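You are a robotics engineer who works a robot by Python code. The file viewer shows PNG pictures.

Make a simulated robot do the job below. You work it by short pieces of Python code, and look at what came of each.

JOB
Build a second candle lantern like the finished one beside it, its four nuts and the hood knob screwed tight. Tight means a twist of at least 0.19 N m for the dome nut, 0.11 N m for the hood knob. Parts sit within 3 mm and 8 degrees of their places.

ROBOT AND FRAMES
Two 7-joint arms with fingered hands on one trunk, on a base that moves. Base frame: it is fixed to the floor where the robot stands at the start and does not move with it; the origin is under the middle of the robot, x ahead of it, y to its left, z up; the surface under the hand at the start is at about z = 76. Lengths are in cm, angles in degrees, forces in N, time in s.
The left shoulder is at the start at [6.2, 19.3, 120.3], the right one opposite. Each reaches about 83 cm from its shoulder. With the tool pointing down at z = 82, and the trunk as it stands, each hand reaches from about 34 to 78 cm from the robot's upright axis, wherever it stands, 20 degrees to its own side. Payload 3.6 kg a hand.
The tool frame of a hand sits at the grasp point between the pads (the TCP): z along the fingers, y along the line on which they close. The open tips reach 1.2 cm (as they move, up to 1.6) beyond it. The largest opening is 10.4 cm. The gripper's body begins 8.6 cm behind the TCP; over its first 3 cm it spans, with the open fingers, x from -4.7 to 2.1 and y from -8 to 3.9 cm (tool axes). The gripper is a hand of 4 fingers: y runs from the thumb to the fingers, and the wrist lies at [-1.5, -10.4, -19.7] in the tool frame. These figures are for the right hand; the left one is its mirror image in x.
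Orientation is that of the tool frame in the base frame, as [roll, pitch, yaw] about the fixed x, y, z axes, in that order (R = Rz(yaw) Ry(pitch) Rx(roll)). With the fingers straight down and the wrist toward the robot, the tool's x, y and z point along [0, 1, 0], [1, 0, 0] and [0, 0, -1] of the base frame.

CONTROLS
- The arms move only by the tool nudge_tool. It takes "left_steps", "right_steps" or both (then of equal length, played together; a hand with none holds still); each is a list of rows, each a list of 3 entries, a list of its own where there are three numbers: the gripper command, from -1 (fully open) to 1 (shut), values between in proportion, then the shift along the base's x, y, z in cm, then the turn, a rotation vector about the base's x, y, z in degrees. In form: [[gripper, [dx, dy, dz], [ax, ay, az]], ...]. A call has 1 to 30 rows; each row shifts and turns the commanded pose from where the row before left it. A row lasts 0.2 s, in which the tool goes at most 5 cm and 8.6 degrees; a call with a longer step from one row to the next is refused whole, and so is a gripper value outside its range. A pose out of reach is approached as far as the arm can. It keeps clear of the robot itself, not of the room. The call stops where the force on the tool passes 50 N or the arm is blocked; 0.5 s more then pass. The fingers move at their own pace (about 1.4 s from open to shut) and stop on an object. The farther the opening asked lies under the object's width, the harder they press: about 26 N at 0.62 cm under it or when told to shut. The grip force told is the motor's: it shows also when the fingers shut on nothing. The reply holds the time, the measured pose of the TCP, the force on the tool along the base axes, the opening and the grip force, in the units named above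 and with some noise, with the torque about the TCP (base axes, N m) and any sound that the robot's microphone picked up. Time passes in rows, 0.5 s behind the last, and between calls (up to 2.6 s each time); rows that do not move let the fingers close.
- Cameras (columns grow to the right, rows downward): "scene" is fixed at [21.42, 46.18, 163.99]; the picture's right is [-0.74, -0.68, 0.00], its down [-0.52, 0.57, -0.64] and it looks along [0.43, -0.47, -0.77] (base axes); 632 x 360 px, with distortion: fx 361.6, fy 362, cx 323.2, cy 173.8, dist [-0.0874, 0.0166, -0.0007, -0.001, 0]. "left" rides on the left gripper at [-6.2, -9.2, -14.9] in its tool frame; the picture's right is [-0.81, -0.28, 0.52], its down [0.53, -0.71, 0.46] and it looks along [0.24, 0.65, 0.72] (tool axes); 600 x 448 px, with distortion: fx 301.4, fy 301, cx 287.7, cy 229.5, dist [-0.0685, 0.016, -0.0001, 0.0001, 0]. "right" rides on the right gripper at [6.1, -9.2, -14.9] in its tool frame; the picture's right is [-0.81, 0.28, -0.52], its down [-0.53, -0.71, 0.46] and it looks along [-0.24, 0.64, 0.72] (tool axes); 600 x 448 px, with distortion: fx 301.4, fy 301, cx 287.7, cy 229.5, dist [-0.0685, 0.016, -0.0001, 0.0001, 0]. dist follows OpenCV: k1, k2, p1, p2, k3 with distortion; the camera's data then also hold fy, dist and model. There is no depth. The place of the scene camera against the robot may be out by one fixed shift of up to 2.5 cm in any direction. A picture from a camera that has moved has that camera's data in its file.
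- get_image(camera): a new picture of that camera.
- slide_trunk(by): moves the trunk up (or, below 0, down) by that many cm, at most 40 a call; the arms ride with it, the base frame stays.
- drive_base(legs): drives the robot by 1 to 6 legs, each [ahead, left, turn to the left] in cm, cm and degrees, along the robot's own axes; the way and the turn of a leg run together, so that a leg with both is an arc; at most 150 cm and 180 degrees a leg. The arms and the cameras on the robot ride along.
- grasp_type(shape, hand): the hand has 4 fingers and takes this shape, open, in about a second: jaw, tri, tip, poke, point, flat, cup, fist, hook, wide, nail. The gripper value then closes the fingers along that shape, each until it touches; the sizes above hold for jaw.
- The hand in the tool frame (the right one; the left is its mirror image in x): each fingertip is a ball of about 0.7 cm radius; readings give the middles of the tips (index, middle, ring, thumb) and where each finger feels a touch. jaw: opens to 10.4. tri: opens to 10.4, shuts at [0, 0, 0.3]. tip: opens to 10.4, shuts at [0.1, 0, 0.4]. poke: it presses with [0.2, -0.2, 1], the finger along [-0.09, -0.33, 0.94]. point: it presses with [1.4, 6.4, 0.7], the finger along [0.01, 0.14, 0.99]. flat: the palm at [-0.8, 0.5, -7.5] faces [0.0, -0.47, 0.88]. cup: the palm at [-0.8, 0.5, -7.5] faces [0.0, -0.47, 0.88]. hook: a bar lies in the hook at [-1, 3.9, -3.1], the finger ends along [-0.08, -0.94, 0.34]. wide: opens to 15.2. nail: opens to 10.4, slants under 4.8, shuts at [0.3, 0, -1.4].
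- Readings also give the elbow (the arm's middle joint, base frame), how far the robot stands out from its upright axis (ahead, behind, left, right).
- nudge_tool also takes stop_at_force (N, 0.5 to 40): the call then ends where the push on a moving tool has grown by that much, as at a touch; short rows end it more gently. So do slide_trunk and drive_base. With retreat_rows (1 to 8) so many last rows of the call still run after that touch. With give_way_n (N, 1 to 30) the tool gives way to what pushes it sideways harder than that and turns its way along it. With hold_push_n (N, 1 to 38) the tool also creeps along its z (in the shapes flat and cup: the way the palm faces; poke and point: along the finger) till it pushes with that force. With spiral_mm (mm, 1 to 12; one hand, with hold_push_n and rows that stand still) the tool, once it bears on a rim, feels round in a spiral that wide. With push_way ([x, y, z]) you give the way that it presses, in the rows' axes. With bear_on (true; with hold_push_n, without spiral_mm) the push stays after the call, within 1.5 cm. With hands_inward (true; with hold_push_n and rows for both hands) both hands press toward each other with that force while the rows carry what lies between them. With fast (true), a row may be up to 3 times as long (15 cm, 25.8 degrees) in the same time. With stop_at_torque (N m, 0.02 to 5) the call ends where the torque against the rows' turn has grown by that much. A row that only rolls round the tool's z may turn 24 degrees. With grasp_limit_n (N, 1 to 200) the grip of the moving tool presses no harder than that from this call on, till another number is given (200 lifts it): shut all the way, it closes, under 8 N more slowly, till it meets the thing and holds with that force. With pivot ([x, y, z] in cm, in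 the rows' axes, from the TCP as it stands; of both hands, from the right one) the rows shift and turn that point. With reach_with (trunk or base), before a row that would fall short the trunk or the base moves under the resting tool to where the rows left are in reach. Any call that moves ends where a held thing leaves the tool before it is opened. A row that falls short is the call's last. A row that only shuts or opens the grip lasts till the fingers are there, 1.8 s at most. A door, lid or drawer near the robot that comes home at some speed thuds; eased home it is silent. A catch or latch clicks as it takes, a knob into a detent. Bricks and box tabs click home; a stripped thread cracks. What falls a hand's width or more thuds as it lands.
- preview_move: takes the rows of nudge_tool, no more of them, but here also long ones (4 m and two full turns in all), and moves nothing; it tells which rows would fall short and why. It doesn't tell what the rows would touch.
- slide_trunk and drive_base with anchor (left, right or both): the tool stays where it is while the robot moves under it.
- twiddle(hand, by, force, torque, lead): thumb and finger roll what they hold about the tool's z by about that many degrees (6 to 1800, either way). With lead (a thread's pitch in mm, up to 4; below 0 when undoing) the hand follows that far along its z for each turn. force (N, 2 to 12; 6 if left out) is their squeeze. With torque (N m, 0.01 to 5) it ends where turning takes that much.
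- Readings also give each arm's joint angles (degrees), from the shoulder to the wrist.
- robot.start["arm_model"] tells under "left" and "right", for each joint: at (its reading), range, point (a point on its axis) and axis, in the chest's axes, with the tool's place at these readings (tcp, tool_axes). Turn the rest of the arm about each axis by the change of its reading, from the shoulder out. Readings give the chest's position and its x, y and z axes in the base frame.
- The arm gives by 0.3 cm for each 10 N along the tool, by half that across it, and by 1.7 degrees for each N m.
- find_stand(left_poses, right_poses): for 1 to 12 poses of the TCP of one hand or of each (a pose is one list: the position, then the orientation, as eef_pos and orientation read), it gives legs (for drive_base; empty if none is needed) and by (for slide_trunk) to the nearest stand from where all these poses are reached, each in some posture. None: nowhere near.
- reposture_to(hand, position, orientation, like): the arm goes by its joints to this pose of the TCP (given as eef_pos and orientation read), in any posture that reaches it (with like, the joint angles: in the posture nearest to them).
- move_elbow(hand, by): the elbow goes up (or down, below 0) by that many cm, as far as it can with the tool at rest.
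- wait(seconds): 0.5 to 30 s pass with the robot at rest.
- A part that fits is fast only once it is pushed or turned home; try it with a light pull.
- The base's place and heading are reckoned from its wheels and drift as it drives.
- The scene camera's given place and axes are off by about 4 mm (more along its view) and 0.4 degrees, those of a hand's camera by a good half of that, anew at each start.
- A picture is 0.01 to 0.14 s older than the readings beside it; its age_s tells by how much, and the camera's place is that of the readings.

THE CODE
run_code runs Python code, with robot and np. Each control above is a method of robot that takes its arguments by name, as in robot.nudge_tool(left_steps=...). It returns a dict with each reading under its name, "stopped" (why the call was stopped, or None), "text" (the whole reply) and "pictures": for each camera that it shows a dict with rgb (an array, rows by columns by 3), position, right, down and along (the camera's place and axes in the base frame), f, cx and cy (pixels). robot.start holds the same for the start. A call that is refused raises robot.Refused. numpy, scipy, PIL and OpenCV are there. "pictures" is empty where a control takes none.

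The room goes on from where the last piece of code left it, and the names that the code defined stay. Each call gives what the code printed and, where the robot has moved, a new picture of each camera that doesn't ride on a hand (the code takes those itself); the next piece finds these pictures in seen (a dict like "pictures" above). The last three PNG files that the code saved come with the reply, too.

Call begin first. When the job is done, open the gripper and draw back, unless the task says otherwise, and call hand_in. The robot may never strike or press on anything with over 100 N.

Request:
begin()

```text
The code runs in /workdir/runs/start0.
time_s: 0.0
left_eef_pos: [38.73, 26.92, 104.73]
left_orientation: [-179.8, 0.2, 90.0]
left_contact_force: [-0.2, 0.9, 0.2]
left_moment: [0.01, 0.0, 0.01]
left_gripper_width: 10.37
left_finger_force: 0.0
left_shape: jaw
left_fingertips: [[-0.62, 5.75, 0.35], [1.03, 5.95, 0.35], [2.75, 6.08, -0.03], [-0.04, -5.93, 0.2]]
left_joint angles: [43.5, 65.7, 2.4, 143.8, 62.7, -98.6, 47.2]
left_elbow: [13.13, 47.75, 109.17]
right_eef_pos: [44.26, -46.65, 103.46]
right_orientation: [179.9, 0.0, 89.9]
right_contact_force: [0.5, 0.5, 0.3]
right_moment: [-0.01, -0.01, 0.02]
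right_gripper_width: 10.38
right_finger_force: 0.0
right_shape: jaw
right_fingertips: [[0.66, 5.79, 0.25], [-1.06, 5.94, 0.41], [-2.72, 5.87, 0.0], [-0.05, -5.92, 0.13]]
right_joint angles: [25.9, 64.6, 27.8, 108.0, 67.2, -86.3, 5.2]
right_elbow: [9.26, -48.32, 108.29]
trunk travel left (down, up): [-43.5, 10.2]
robot x, y, heading: [0.3, -0.05, -0.4]
stands out: [51.8, 26.0, 55.5, 55.7]
chest position: [4.34, -0.02, 121.3]
chest axes: [[0.9062, 0.0, -0.4228], [0.0, 1.0, 0.0], [0.4228, 0.0, 0.9062]]
at 0 s; pictures: scene
```

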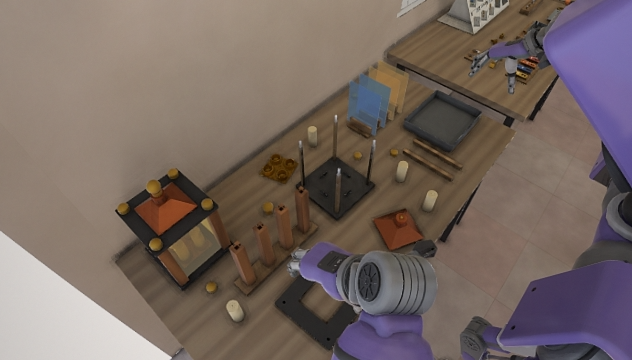

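```python
from PIL import Image
import cv2, json
print(robot.start.keys())
print(robot.start['arm_model'])
def save(pic,name,scale=1,crop=None):
    im=Image.fromarray(pic['rgb'] if isinstance(pic,dict) else pic)
    if crop: im=im.crop(crop)
    if scale!=1: im=im.resize((int(im.width*scale),int(im.height*scale)),Image.LANCZOS)
    im.save(name)
r=robot.get_image(camera='scene'); S0=r['pictures']['scene']
print({k:v for k,v in S0.items() if k!='rgb'})
save(S0,'s.png',3,(90,40,540,360))
L0=robot.get_image(camera='left')['pictures']['left']; save(L0,'l.png',2)
R0=robot.get_image(camera='right')['pictures']['right']; save(R0,'r.png',2)
print({k:v for k,v in L0.items() if k!='rgb'})
```

```text
dict_keys(['stopped', 'text', 'time_s', 'left_eef_pos', 'left_orientation', 'left_contact_force', 'left_moment', 'left_gripper_width', 'left_finger_force', 'left_shape', 'left_fingertips', 'left_joint angles', 'left_elbow', 'right_eef_pos', 'right_orientation', 'right_contact_force', 'right_moment', 'right_gripper_width', 'right_finger_force', 'right_shape', 'right_fingertips', 'right_joint angles', 'right_elbow', 'trunk travel left (down, up)', 'robot x, y, heading', 'stands out', 'chest position', 'chest axes', 'pictures', 'arm_model'])
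{'left': {'at': [43.5, 65.71, 2.41, 143.81, 62.66, -98.63, 47.23], 'range': [[-66.0, 170.0], [-23.0, 147.0], [-147.0, 147.0], [2.0, 144.0], [-164.0, 164.0], [-115.0, 115.0], [-172.0, 172.0]], 'point': [[2.0, 12.46, 0.0], [2.0, 19.26, 0.0], [4.65, 27.79, -2.79], [12.87, 47.75, -7.22], [16.69, 42.67, 0.06], [20.29, 28.47, 13.05], [25.14, 28.46, 10.46]], 'axis': [[0.0, -1.0, 0.0], [0.7254, 0.0, 0.6884], [-0.2831, -0.9115, 0.2983], [0.6574, -0.4109, -0.6316], [-0.1838, 0.7255, -0.6633], [-0.3472, -0.6792, -0.6467], [-0.8816, 0.0013, 0.472]], 'slides': [False, False, False, False, False, False, False], 'tcp': [38.06, 26.94, -0.46], 'tool_axes': [[0.0011, 1.0, -0.0008], [0.9075, -0.0006, 0.4201], [0.4201, -0.0012, -0.9075]]}, 'right': {'at': [25.91, 64.57, 27.76, 108.04, 67.16, -86.28, 5.17], 'range': [[-66.0, 170.0], [-23.0, 147.0], [-147.0, 147.0], [2.0, 144.0], [-164.0, 164.0], [-115.0, 115.0], [-172.0, 172.0]], 'point': [[2.0, -12.46, 0.0], [2.0, -19.26, 0.0], [3.76, -27.71, -3.62], [9.64, -48.02, -9.82], [15.54, -49.88, -2.39], [25.8, -48.13, 14.19], [30.66, -48.14, 11.61]], 'axis': [[0.0, -1.0, 0.0], [-0.8995, 0.0, -0.437], [0.1877, -0.9031, -0.3862], [-0.7682, -0.38, 0.5153], [0.5239, 0.0894, 0.8471], [0.0409, -0.996, 0.0799], [0.883, -0.0014, -0.4694]], 'slides': [False, False, False, False, False, False, False], 'tcp': [43.61, -46.66, 0.73], 'tool_axes': [[0.0014, 1.0, -0.0004], [0.9063, -0.0011, 0.4227], [0.4227, -0.0009, -0.9063]]}}
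{'position': array([ 21.42,  46.18, 163.99]), 'right': array([-0.737 , -0.6759,  0.    ]), 'down': array([-0.5189,  0.5658, -0.6408]), 'along': array([ 0.4331, -0.4723, -0.7677]), 'f': 361.6, 'cx': 323.2, 'cy': 173.8, 'fy': 362.0, 'dist': array([-0.0874,  0.0166, -0.0007, -0.001 ,  0.    ]), 'model': 'radial', 'age_s': 0.072}
{'position': array([ 29.53,  20.83, 119.5 ]), 'right': array([-0.2774, -0.8106, -0.5156]), 'down': array([-0.714 ,  0.5331, -0.4539]), 'along': array([ 0.6428,  0.2423, -0.7267]), 'f': 301.4, 'cx': 287.7, 'cy': 229.5, 'fy': 301.0, 'dist': array([-0.0685,  0.016 , -0.0001,  0.0001,  0.    ]), 'model': 'radial', 'age_s': 0.085}
at 0 s; pictures: s.png, l.png, r.png
```

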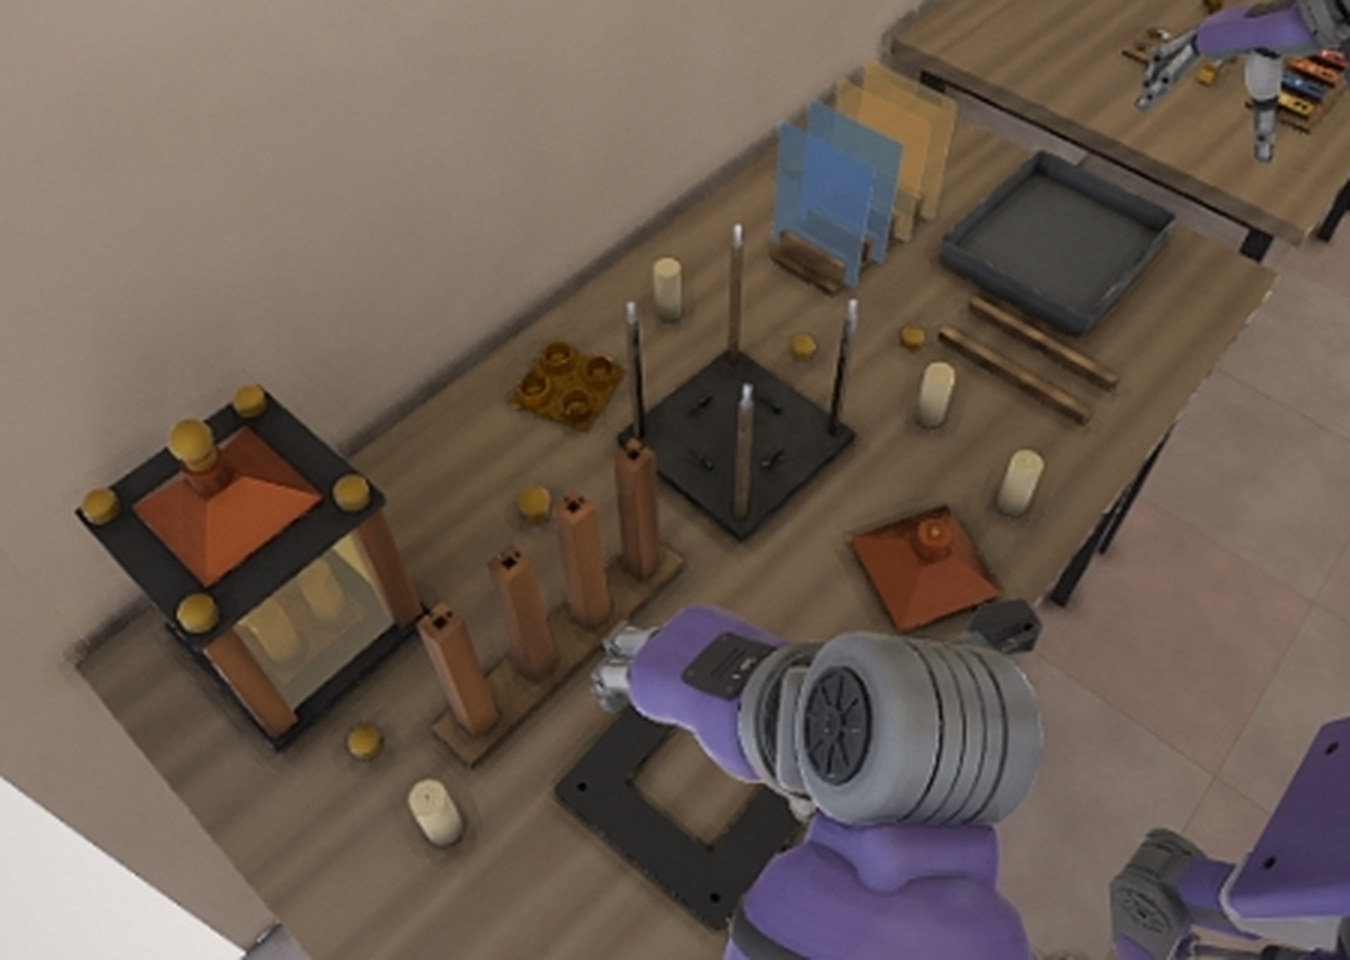

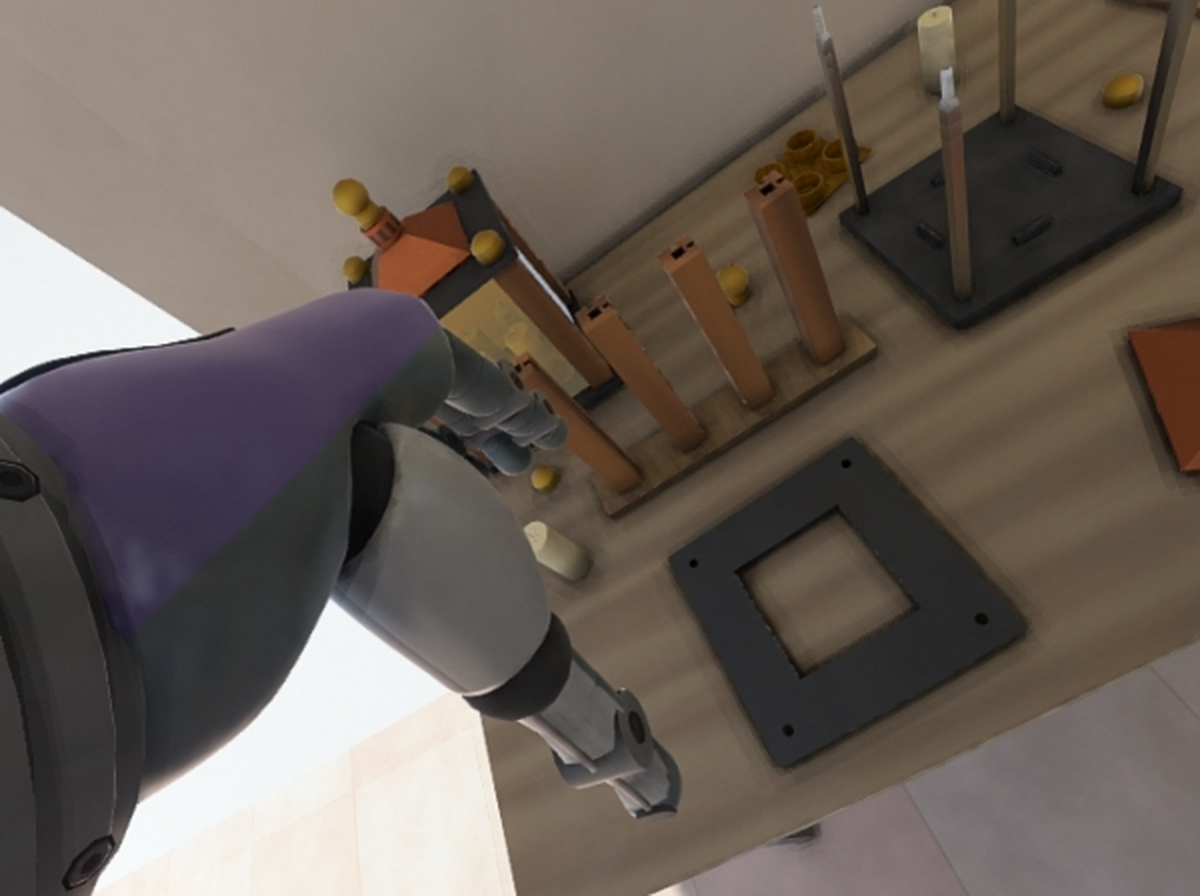

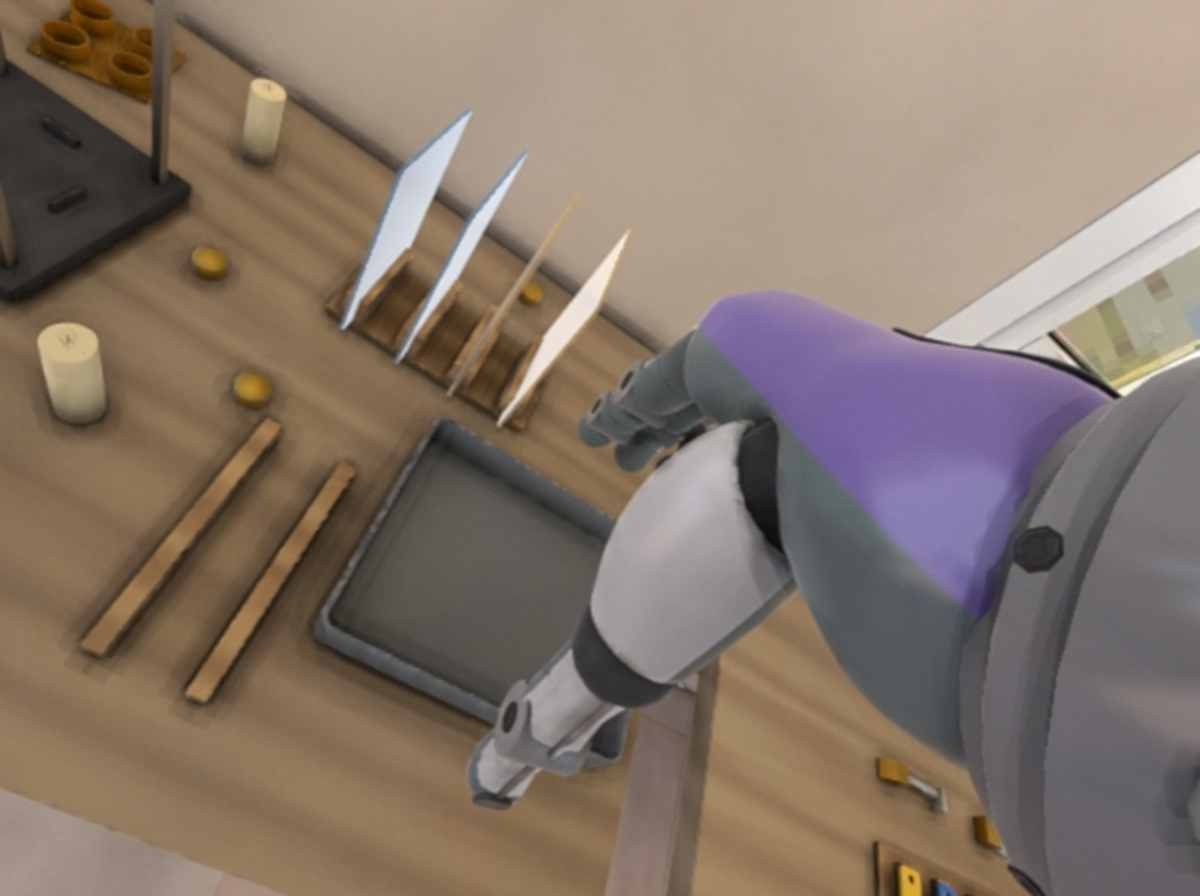

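```python
from scipy.spatial.transform import Rotation as Rot
np.set_printoptions(precision=2,suppress=True,linewidth=160)
def Kof(p): return np.array([[p['f'],0,p['cx']],[0,p.get('fy',p['f']),p['cy']],[0,0,1.]])
def Rof(p):
    M=np.array([p['right'],p['down'],p['along']],float)
    u,s,vt=np.linalg.svd(M); return u@vt
def ray(p,uv):
    x=cv2.undistortPoints(np.array([[uv]],float),Kof(p),np.array(p['dist'],float))[0,0]
    d=Rof(p).T@np.array([x[0],x[1],1.]); return np.array(p['position'],float),d/np.linalg.norm(d)
def onz(p,uv,z):
    o,d=ray(p,uv); return o+d*(z-o[2])/d[2]
def proj(p,X):
    X=np.atleast_2d(np.array(X,float))
    Xc=(X-np.array(p['position']))@Rof(p).T
    uv,_=cv2.projectPoints(Xc,np.zeros(3),np.zeros(3),Kof(p),np.array(p['dist'],float))
    return uv[:,0,:]
def tri(obs):
    A=np.zeros((3,3));b=np.zeros(3);rs=[]
    for p,uv in obs:
        o,d=ray(p,uv);M=np.eye(3)-np.outer(d,d);A+=M;b+=M@o;rs.append((o,M))
    X=np.linalg.solve(A,b)
    return X,np.array([np.linalg.norm(M@(X-o)) for o,M in rs])
s3=lambda u,v:(90+(u+.5)/3-.5,40+(v+.5)/3-.5)
h2=lambda u,v:((u+.5)/2-.5,(v+.5)/2-.5)
print('rod near-left top',tri([(S0,s3(747,387)),(L0,h2(948,72))]))
print('rod far-left top',tri([(S0,s3(631,305)),(L0,h2(817,8))]))
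print('base corner near left',tri([(S0,s3(742,532)),(L0,h2(958,319))]))
print('knob',tri([(S0,s3(189,438)),(L0,h2(349,196))]))
print('nut model',tri([(S0,s3(351,492)),(L0,h2(459,179))]),tri([(S0,s3(197,613)),(L0,h2(487,246))]),tri([(S0,s3(351,492)),(L0,h2(487,246))]))
for a,b in [((635,452),(769,186)),((574,504),(679,251)),((510,560),(597,311)),((442,620),(522,362))]:
    print('post',tri([(S0,s3(*a)),(L0,h2(*b))]))
for n,a in dict(nut1=(364,740),knob=(534,503),nut2=(803,346),nut3=(911,337),hood=(925,570),holder=(568,385),c1=(440,830),c2=(668,312),c3=(933,415),c4=(1013,503),base=(740,440),f1=(581,787),f2=(714,898)).items():
    print(n,onz(S0,s3(*a),77))
print('nut4',onz(R0,h2(531,293),77))
for a in [(846,463),(693,563),(788,730),(981,619)]: print(onz(L0,h2(*a),76.6))
```

```text
rod near-left top (array([57.31,  1.73, 97.4 ]), array([0.21, 0.21]))
rod far-left top (array([71.01,  1.12, 97.15]), array([0.07, 0.07]))
base corner near left (array([55.  ,  4.07, 81.21]), array([0.09, 0.09]))
knob (array([ 80.33,  36.11, 103.86]), array([0.31, 0.31]))
nut model (array([ 70.16,  28.64, 102.21]), array([2.18, 2.18])) (array([81.23, 36.74, 89.79]), array([6.67, 6.67])) (array([73.29, 29.08, 96.62]), array([0.28, 0.28]))
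post (array([60.37, 11.39, 95.59]), array([0.01, 0.01]))
post (array([60.55, 17.82, 95.29]), array([0.11, 0.11]))
post (array([60.76, 24.21, 94.87]), array([0.29, 0.29]))
post (array([61.06, 30.55, 94.53]), array([0.62, 0.62]))
nut1 [66.37 38.99 77.  ]
knob [73.83 12.99 77.  ]
nut2 [ 67.67 -20.81  77.  ]
nut3 [ 59.72 -29.97  77.  ]
hood [41.38 -6.49 77.  ]
holder [82.47  0.4  77.  ]
c1 [55.8 39.4 77. ]
c2 [ 82.12 -14.6   77.  ]
c3 [ 51.54 -22.4   77.  ]
c4 [ 39.33 -18.54  77.  ]
base [64.19 -6.38 77.  ]
f1 [50.13 29.26 77.  ]
f2 [36.29 28.41 77.  ]
nut4 [ 88.39 -42.93  77.  ]
[52.35 15.37 76.6 ]
[51.57 29.17 76.6 ]
[37.77 28.32 76.6 ]
[38.55 14.62 76.6 ]
at 0 s; pictures: none, as the robot has not moved
```

```python
import pickle
ST={'last':robot.start}
GR={'left':-1.0,'right':-1.0}
def upd(r):
    if 'left_eef_pos' in r: ST['last']=r
    return r
def pose(h,r=None):
    r=r or ST['last']
    return np.array(r[h+'_eef_pos'],float),Rot.from_euler('xyz',r[h+'_orientation'],degrees=True).as_matrix()
def eul(R): return Rot.from_matrix(R).as_euler('xyz',degrees=True)
def rv(R): return Rot.from_matrix(R).as_rotvec(degrees=True)
def Rv(v): return Rot.from_rotvec(np.array(v,float),degrees=True).as_matrix()
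def Rz(a): return Rv([0,0,a])
def Ry(a): return Rv([0,a,0])
def Rx(a): return Rv([a,0,0])
RD=np.array([[0,1,0],[1,0,0],[0,0,-1.]]).T
def Rdown(yaw=0,tilt=0):
    # yaw: direction of tool y; tilt>0: fingers point forward (along yaw direction)
    return Rz(yaw)@Ry(-tilt)@RD
def mkrows(p0,R0,p1,R1,g,step=4.0,astep=7.5):
    d=np.array(p1,float)-p0; w=rv(R1@R0.T)
    n=int(max(1,np.ceil(np.linalg.norm(d)/step),np.ceil(np.linalg.norm(w)/astep)))
    return [[float(g),(d/n).tolist(),(w/n).tolist()] for _ in range(n)]
def brief(h,r=None):
    r=r or ST['last']
    print(h,'t',r.get('time_s'),'pos',r[h+'_eef_pos'],'ori',r[h+'_orientation'],'F',r[h+'_contact_force'],'M',r[h+'_moment'],'w',r[h+'_gripper_width'],'gf',r[h+'_finger_force'],'stop',r.get('stopped'))
def nudge(h,rows,**kw):
    for i in range(0,len(rows),30):
        r=upd(robot.nudge_tool(**{h+'_steps':rows[i:i+30]},**kw))
        GR[h]=rows[min(i+29,len(rows)-1)][0]
        if r['stopped']: break
    return r
def goto(h,p=None,R=None,g=None,step=4.0,astep=7.5,v=True,**kw):
    p0,R0=pose(h)
    if p is None:p=p0
    if R is None:R=R0
    if g is None:g=GR[h]
    r=nudge(h,mkrows(p0,R0,p,R,g,step,astep),**kw)
    p2,R2=pose(h)
    e=np.linalg.norm(p2-p); ea=np.linalg.norm(rv(R2@R.T))
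    if v or r['stopped'] or e>0.6 or ea>2:
        brief(h); 
        if e>0.6 or ea>2: print('  ERR',round(e,2),round(ea,1))
    return r
def preview(h,p,R,p0=None,R0=None):
    a,b=pose(h)
    rows=[[GR[h],(np.array(p)-a).tolist(),rv(R@b.T).tolist()]]
    return robot.preview_move(**{h+'_steps':rows})['text']
PICS=[]
def shot(cam,name=None,scale=2,crop=None):
    r=upd(robot.get_image(camera=cam)); p=r['pictures'][cam]
    p['cam']=cam; p['id']=len(PICS)
    if cam!='scene':
        p['tp'],p['tR']=pose(cam); p['tips']=ST['last'].get(cam+'_fingertips')
    PICS.append(p)
    if name: save(p,name,scale,crop)
    print('pic',p['id'],cam)
    return p
r=robot.get_image(camera='left'); print(r.keys()); print(r['text'])
print(preview('left',[55,30,115],Rdown(0,0)))
```

```text
dict_keys(['stopped', 'text', 'taken', 'pictures'])
taken
every row is in reach
left fingertips at the last pose, as now bent (base frame): [[60.8, 29.4, 114.7], [60.9, 31.1, 114.6], [61.0, 32.8, 115.0], [49.1, 30.0, 114.8]]
at 0 s; pictures: scene
```

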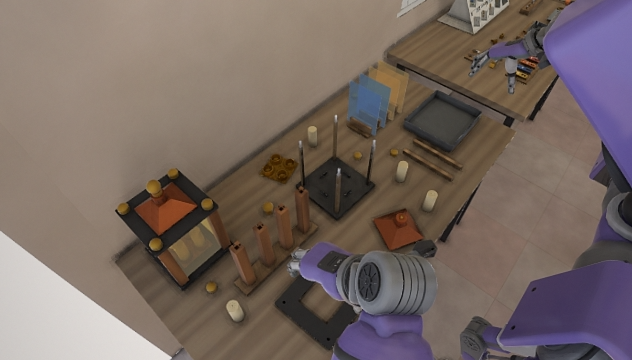

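```python
L0['cam']='left';L0['tp'],L0['tR']=pose('left');L0['id']=0;PICS.append(L0)
R0['cam']='right';R0['tp'],R0['tR']=pose('right');R0['id']=1;PICS.append(R0)
goto('left',[45,30,110],Rdown(0,0))
goto('left',[57,44,110],Rdown(0,10))
shot('left','a.png')
goto('left',[60,44,101],Rdown(0,20))
shot('left','b.png')
print(ST['last']['text'])
```

```text
left t 1.1 pos [45.02, 29.81, 110.08] ori [-179.8, -0.2, 89.9] F [-0.4, 0.1, -0.1] M [0.0, -0.02, 0.03] w 10.37 gf 0.1 stop None
left t 2.6 pos [57.04, 44.39, 109.88] ori [170.2, 0.0, 90.0] F [0.0, -0.7, 0.7] M [-0.01, 0.04, 0.04] w 10.37 gf 0.1 stop None
pic 2 left
left t 3.6 pos [59.94, 43.82, 100.94] ori [159.6, 0.3, 89.9] F [-0.7, 0.8, -0.5] M [0.01, 0.0, 0.01] w 10.37 gf 0.1 stop None
pic 3 left
time_s: 3.6
left_eef_pos: [59.94, 43.82, 100.94]
left_orientation: [159.6, 0.3, 89.9]
left_contact_force: [-0.7, 0.8, -0.5]
left_moment: [0.01, 0.0, 0.01]
left_gripper_width: 10.37
left_finger_force: 0.1
left_shape: jaw
left_fingertips: [[-0.62, 5.75, 0.35], [1.03, 5.95, 0.35], [2.75, 6.08, -0.03], [-0.04, -5.93, 0.2]]
left_joint angles: [50.1, 58.3, -5.4, 93.0, 54.9, -54.7, 6.6]
left_elbow: [15.78, 45.77, 106.52]
right_eef_pos: [44.26, -46.64, 103.47]
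right_orientation: [179.9, -0.1, 89.9]
right_contact_force: [-0.3, -0.4, 0.1]
right_moment: [0.01, 0.04, 0.01]
right_gripper_width: 10.38
right_finger_force: 0.0
right_shape: jaw
right_fingertips: [[0.66, 5.79, 0.25], [-1.06, 5.94, 0.41], [-2.72, 5.87, 0.0], [-0.05, -5.92, 0.13]]
right_joint angles: [26.0, 64.7, 27.9, 108.1, 67.3, -86.4, 5.2]
right_elbow: [8.92, -48.09, 108.32]
left joints allow a turn about the tool's z of: [90.0, -170.0]
trunk travel left (down, up): [-43.5, 10.2]
robot x, y, heading: [0.3, -0.05, -0.4]
stands out: [66.7, 26.0, 53.4, 55.7]
chest position: [4.48, -0.06, 121.13]
chest axes: [[0.9055, 0.0, -0.4243], [0.0, 1.0, 0.0], [0.4243, 0.0, 0.9055]]
at 4 s; pictures: scene, a.png, b.png
```

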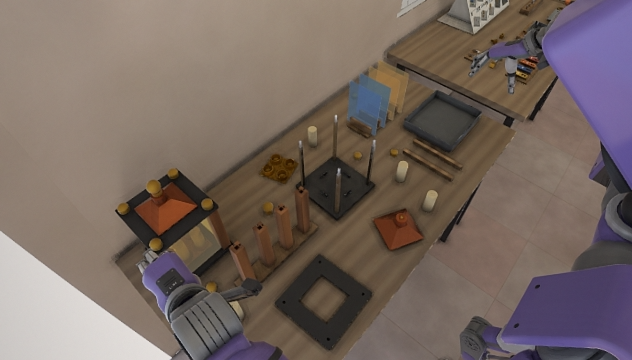

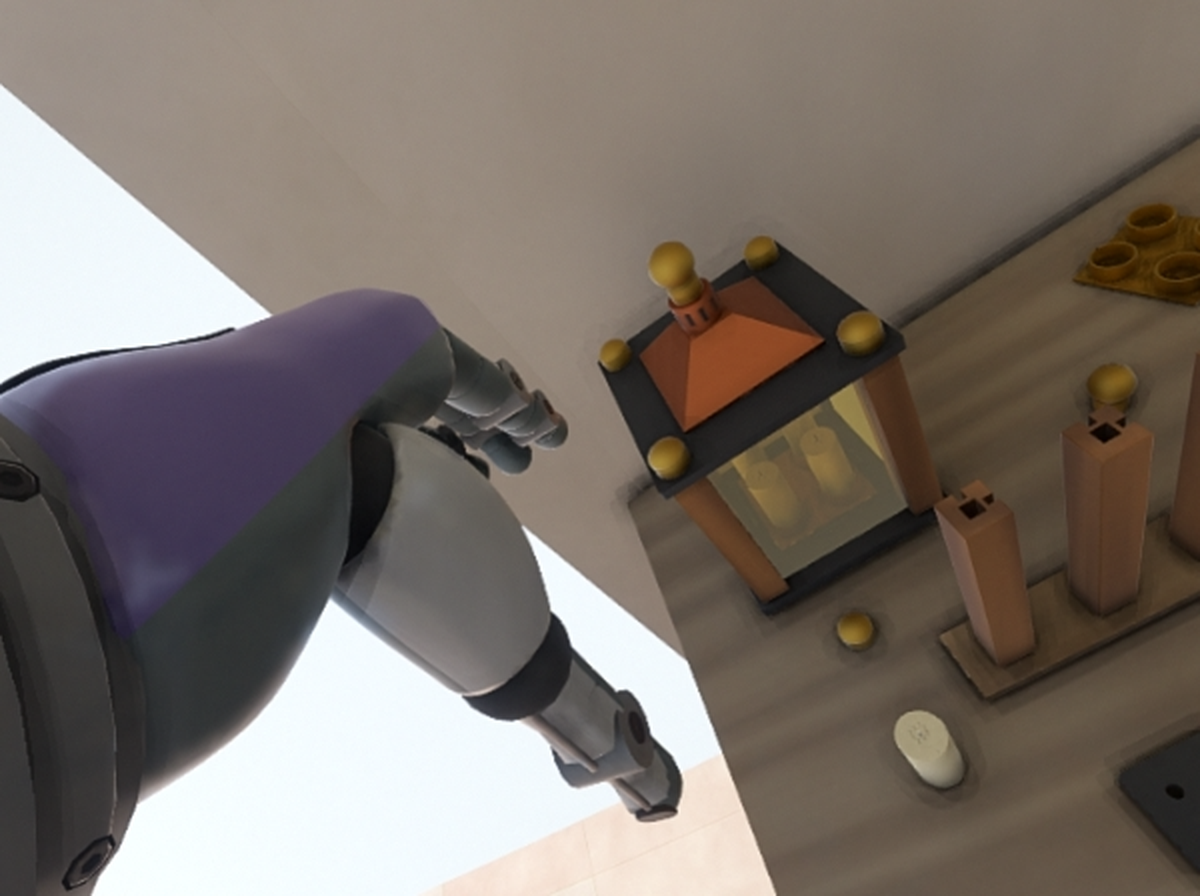

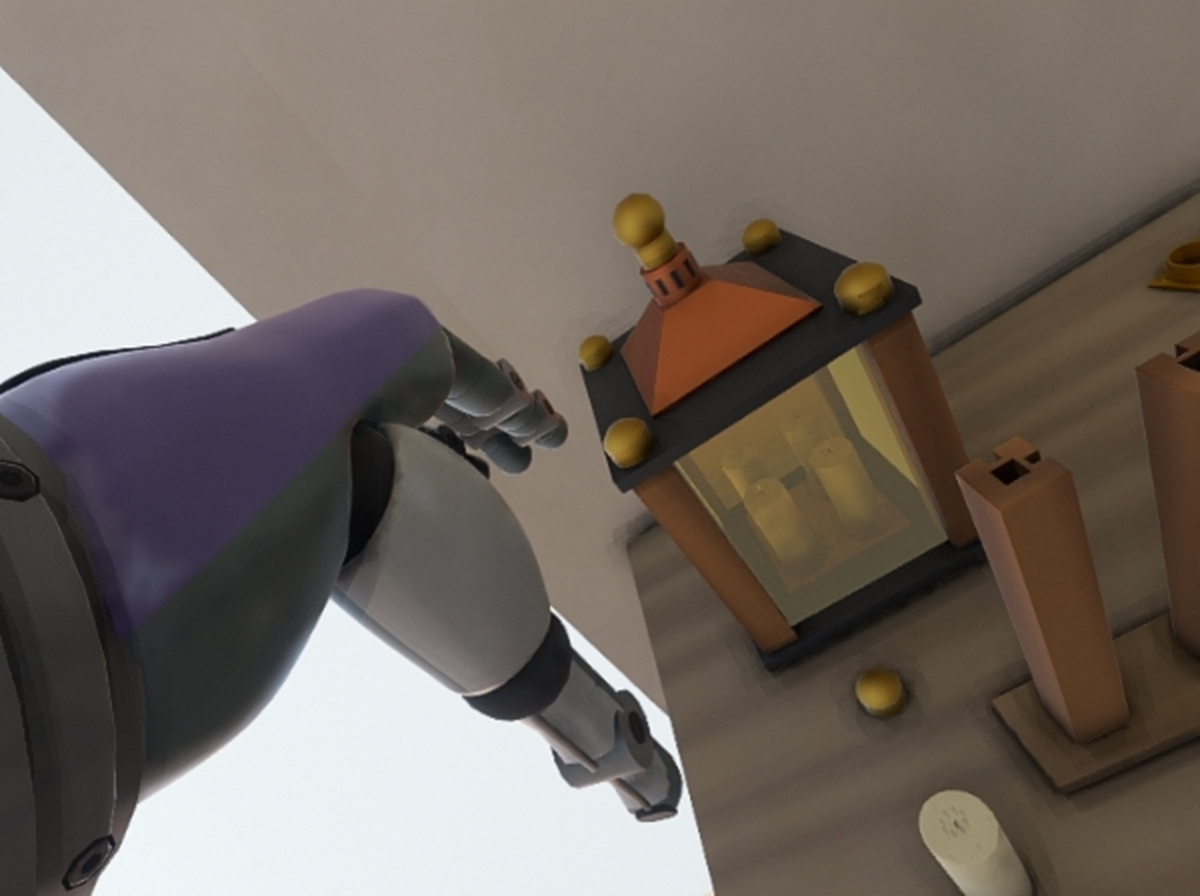

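```python
save(PICS[3],'z.png',4,(270,80,560,360))
goto('left',[58,40,110],Rdown(0,5),v=False)
goto('left',[62,24,110],Rdown(30,5))
shot('left','a.png')
goto('left',[70,16,108],Rdown(65,15))
shot('left','b.png')
```

```text
left t 6.1 pos [62.01, 24.19, 109.69] ori [175.0, 0.2, 120.5] F [-0.3, 0.4, -0.4] M [0.0, 0.02, -0.01] w 10.37 gf 0.1 stop None
pic 4 left
left t 7.5 pos [69.86, 16.0, 108.12] ori [164.7, -0.4, 154.8] F [0.8, 0.7, 0.1] M [0.05, -0.04, 0.01] w 10.37 gf 0.1 stop None
pic 5 left
at 7 s; pictures: scene, z.png, a.png, b.png
```

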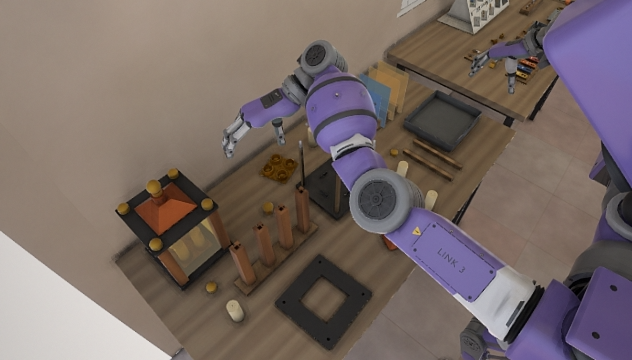

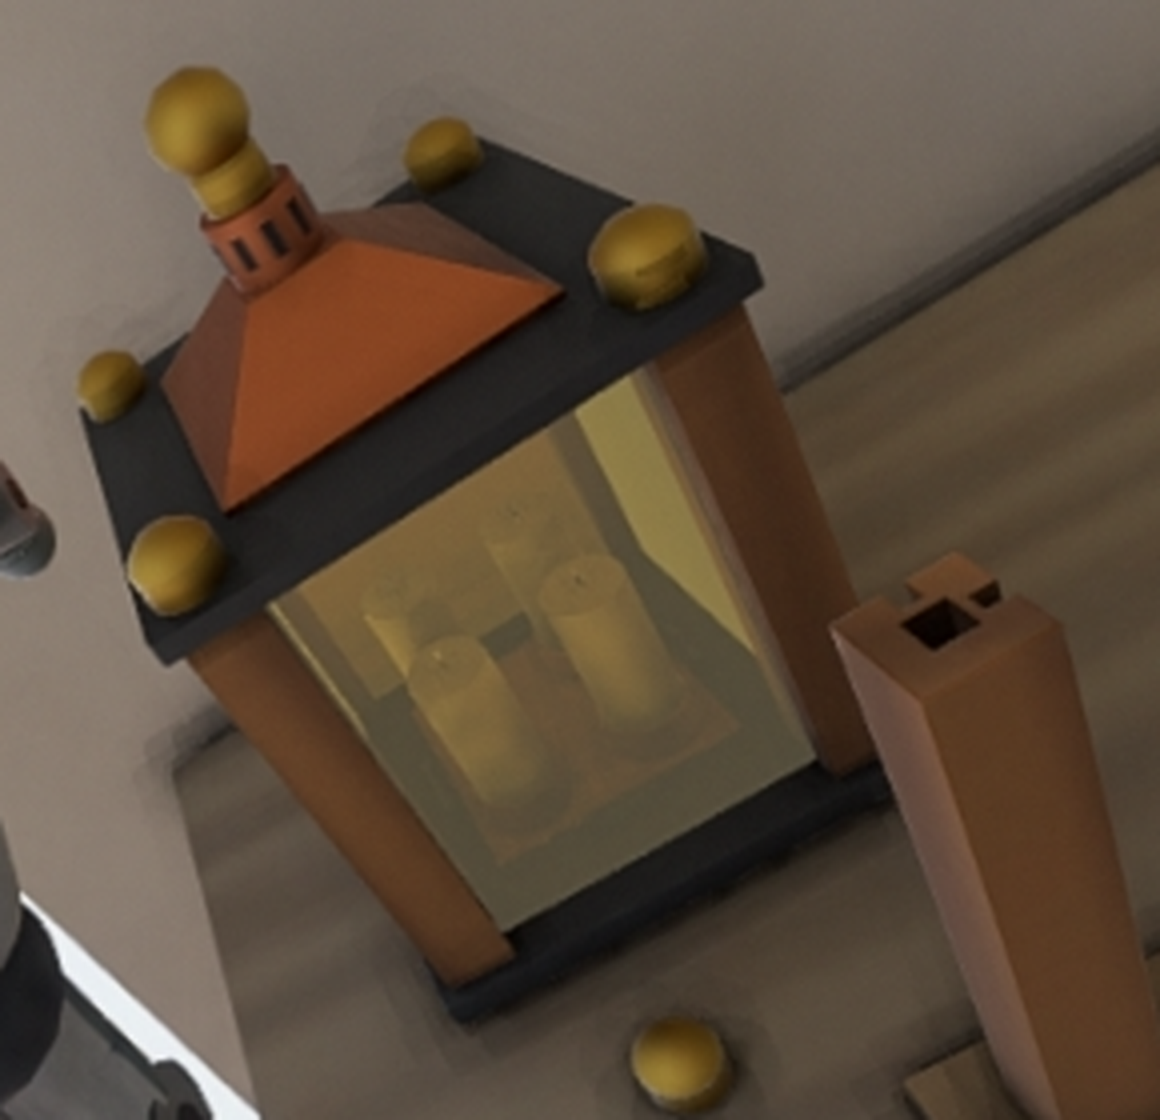

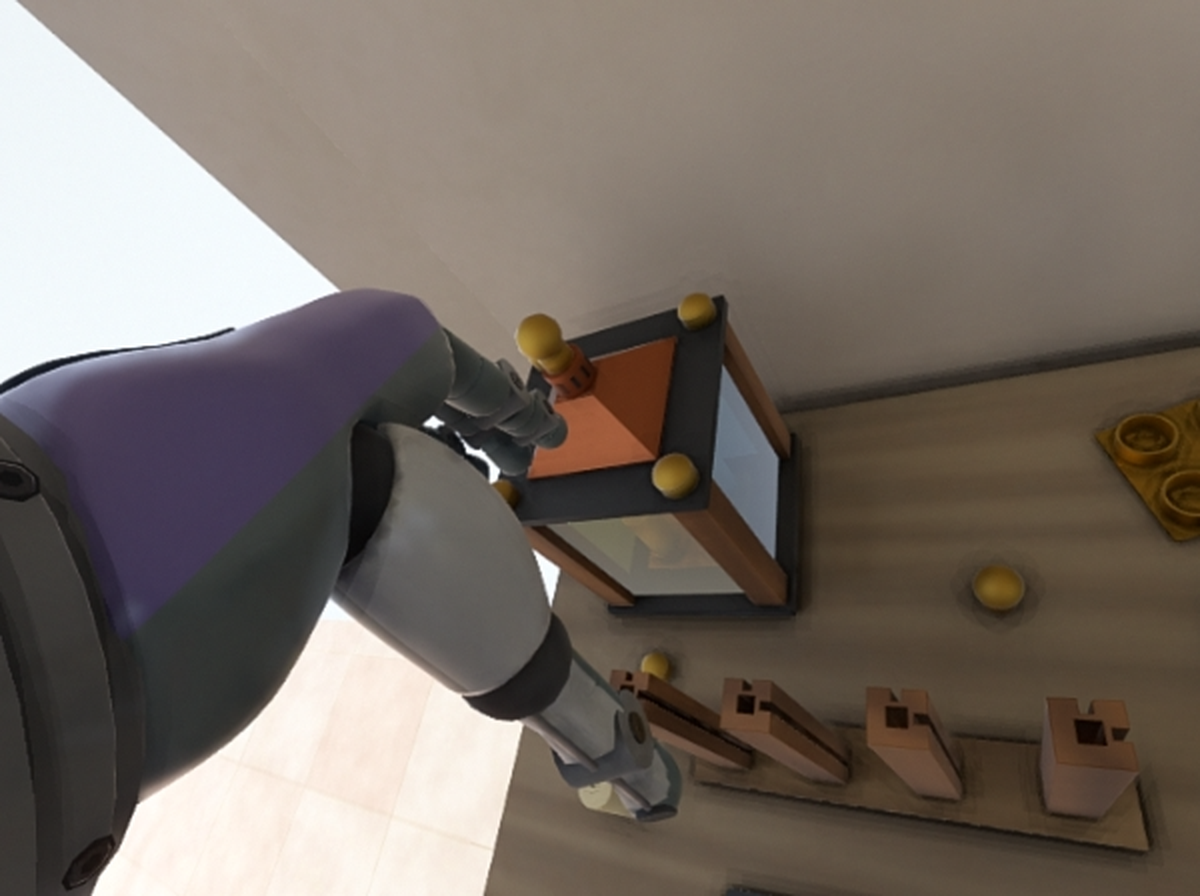

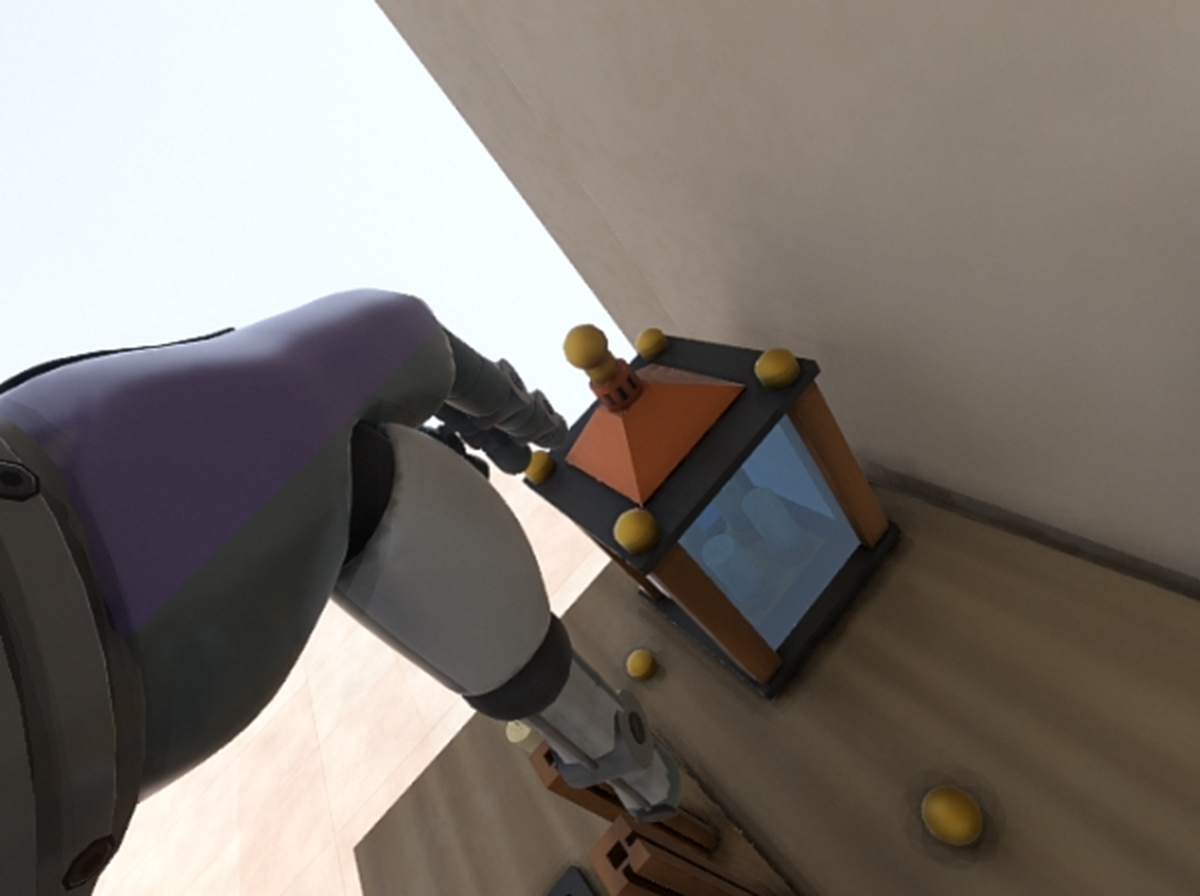

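```python
save(PICS[5],'z.png',5,(250,150,470,360))
goto('left',[68,10,108],Rdown(10,-10))
shot('left','a.png')
goto('left',[55,6,106],Rdown(0,-10))
shot('left','b.png')
```

```text
left t 9.5 pos [68.24, 9.79, 107.98] ori [-170.0, 0.4, 99.8] F [0.0, 0.4, 0.8] M [-0.02, 0.01, 0.0] w 10.37 gf 0.0 stop None
pic 6 left
left t 10.7 pos [54.89, 5.99, 105.9] ori [-170.1, -0.3, 90.2] F [-0.6, 0.3, 0.1] M [0.0, 0.04, -0.01] w 10.38 gf 0.0 stop None
pic 7 left
at 11 s; pictures: scene, z.png, a.png, b.png
```

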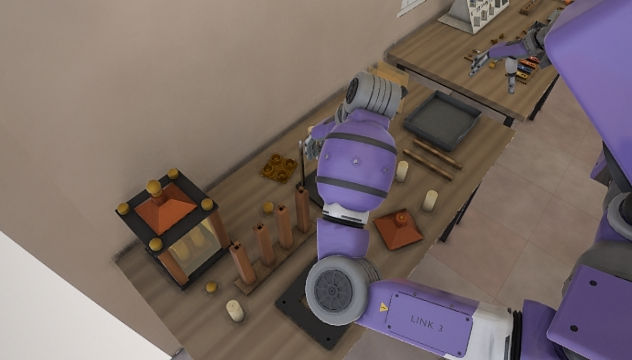

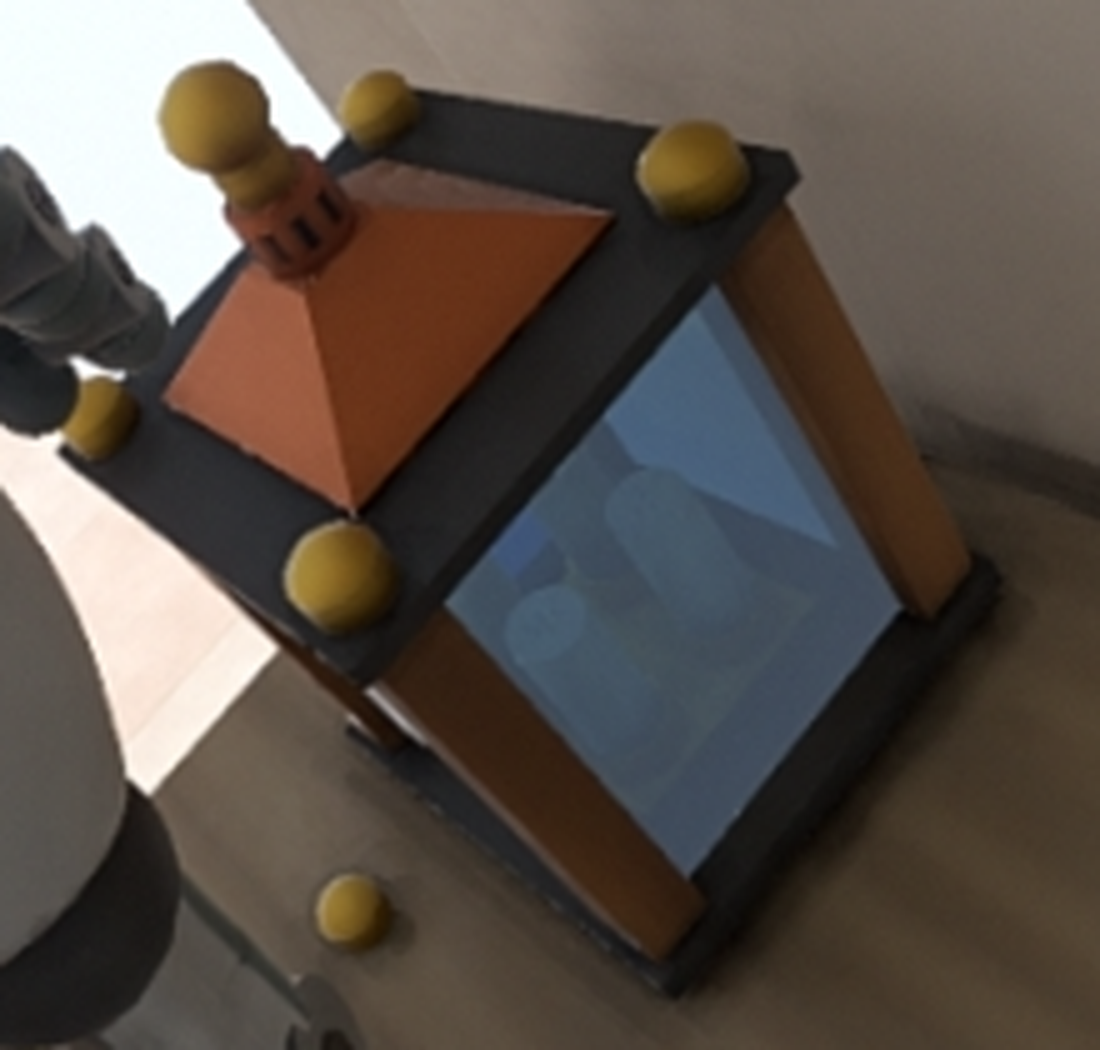

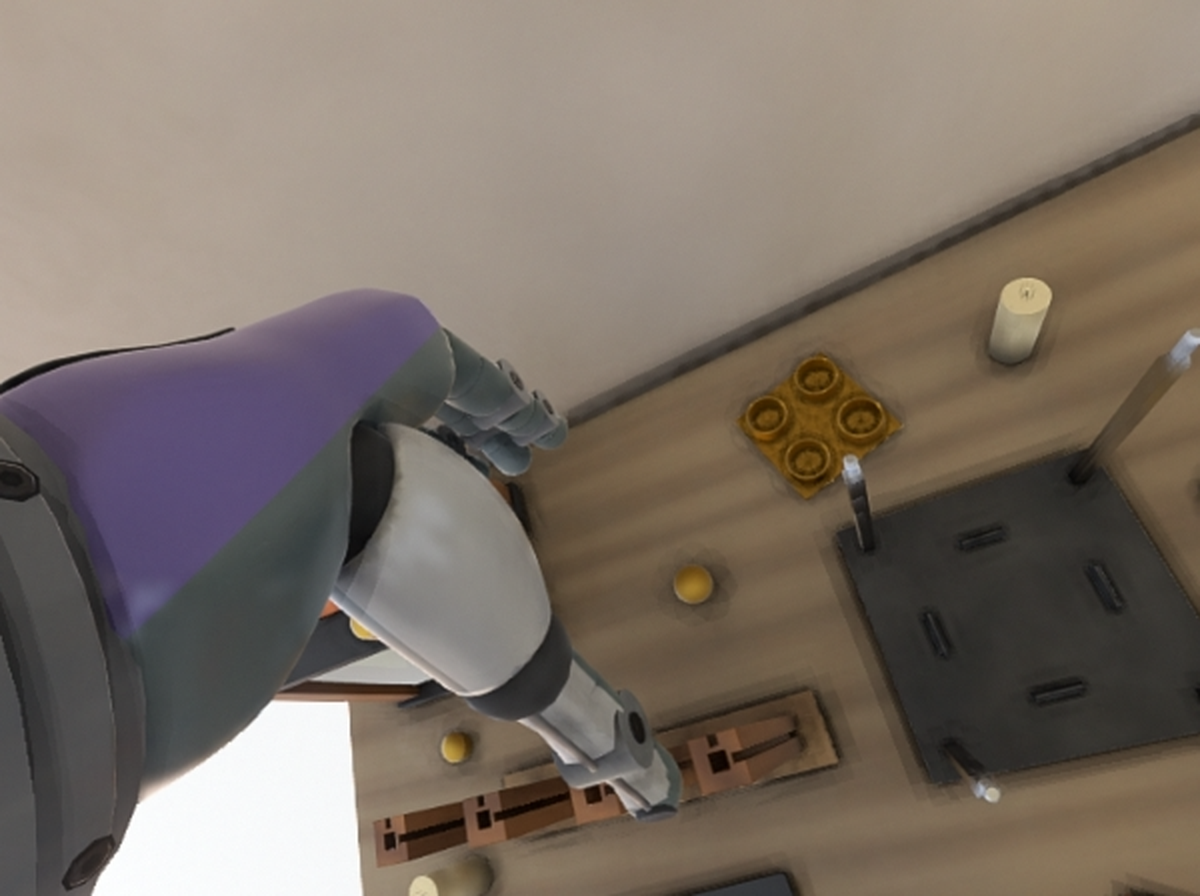

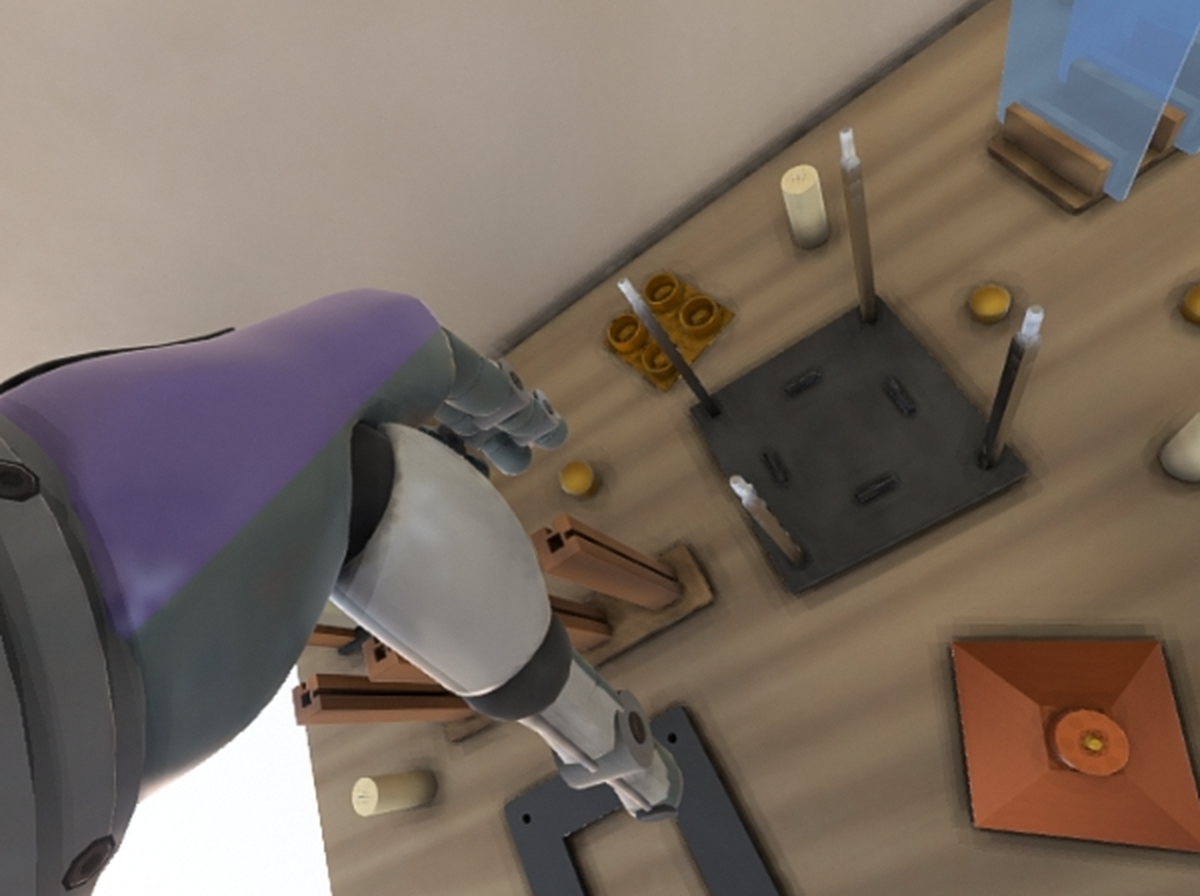

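```python
goto('left',[42,8,104],Rdown(-25,0))
shot('left','a.png')
goto('left',[38,30,98],Rdown(-25,10))
shot('left','b.png')
goto('left',[36,32,90],Rdown(-45,15))
shot('left','c.png')
for p in PICS[2:]:
    print(p['tR'].T@(p['position']-p['tp']), p['tR'].T@p['along'])
```

```text
left t 12.1 pos [42.03, 7.76, 104.01] ori [-179.6, 0.3, 64.8] F [-1.1, 0.7, 0.6] M [0.0, -0.01, 0.02] w 10.38 gf 0.1 stop None
pic 8 left
left t 13.8 pos [38.22, 30.13, 98.14] ori [169.8, -0.1, 64.9] F [-0.7, -0.2, 0.5] M [0.02, 0.02, 0.0] w 10.38 gf 0.1 stop None
pic 9 left
left t 15.0 pos [35.83, 32.01, 90.07] ori [165.1, 0.3, 45.4] F [-0.9, 0.4, -0.5] M [0.01, 0.0, -0.03] w 10.38 gf 0.2 stop None
pic 10 left
[ -6.12  -9.3  -14.87] [0.24 0.65 0.72]
[ -6.14  -9.3  -14.84] [0.24 0.65 0.72]
[ -6.08  -9.4  -14.82] [0.24 0.65 0.72]
[ -6.18  -9.4  -14.8 ] [0.24 0.64 0.72]
[ -6.09  -9.38 -14.82] [0.24 0.64 0.73]
[ -6.14  -9.22 -14.84] [0.24 0.65 0.72]
[ -6.13  -9.18 -14.67] [0.24 0.64 0.72]
[ -6.23  -9.23 -14.74] [0.24 0.64 0.72]
[ -6.28  -9.28 -14.64] [0.24 0.65 0.72]
at 15 s; pictures: scene, a.png, b.png, c.png
```

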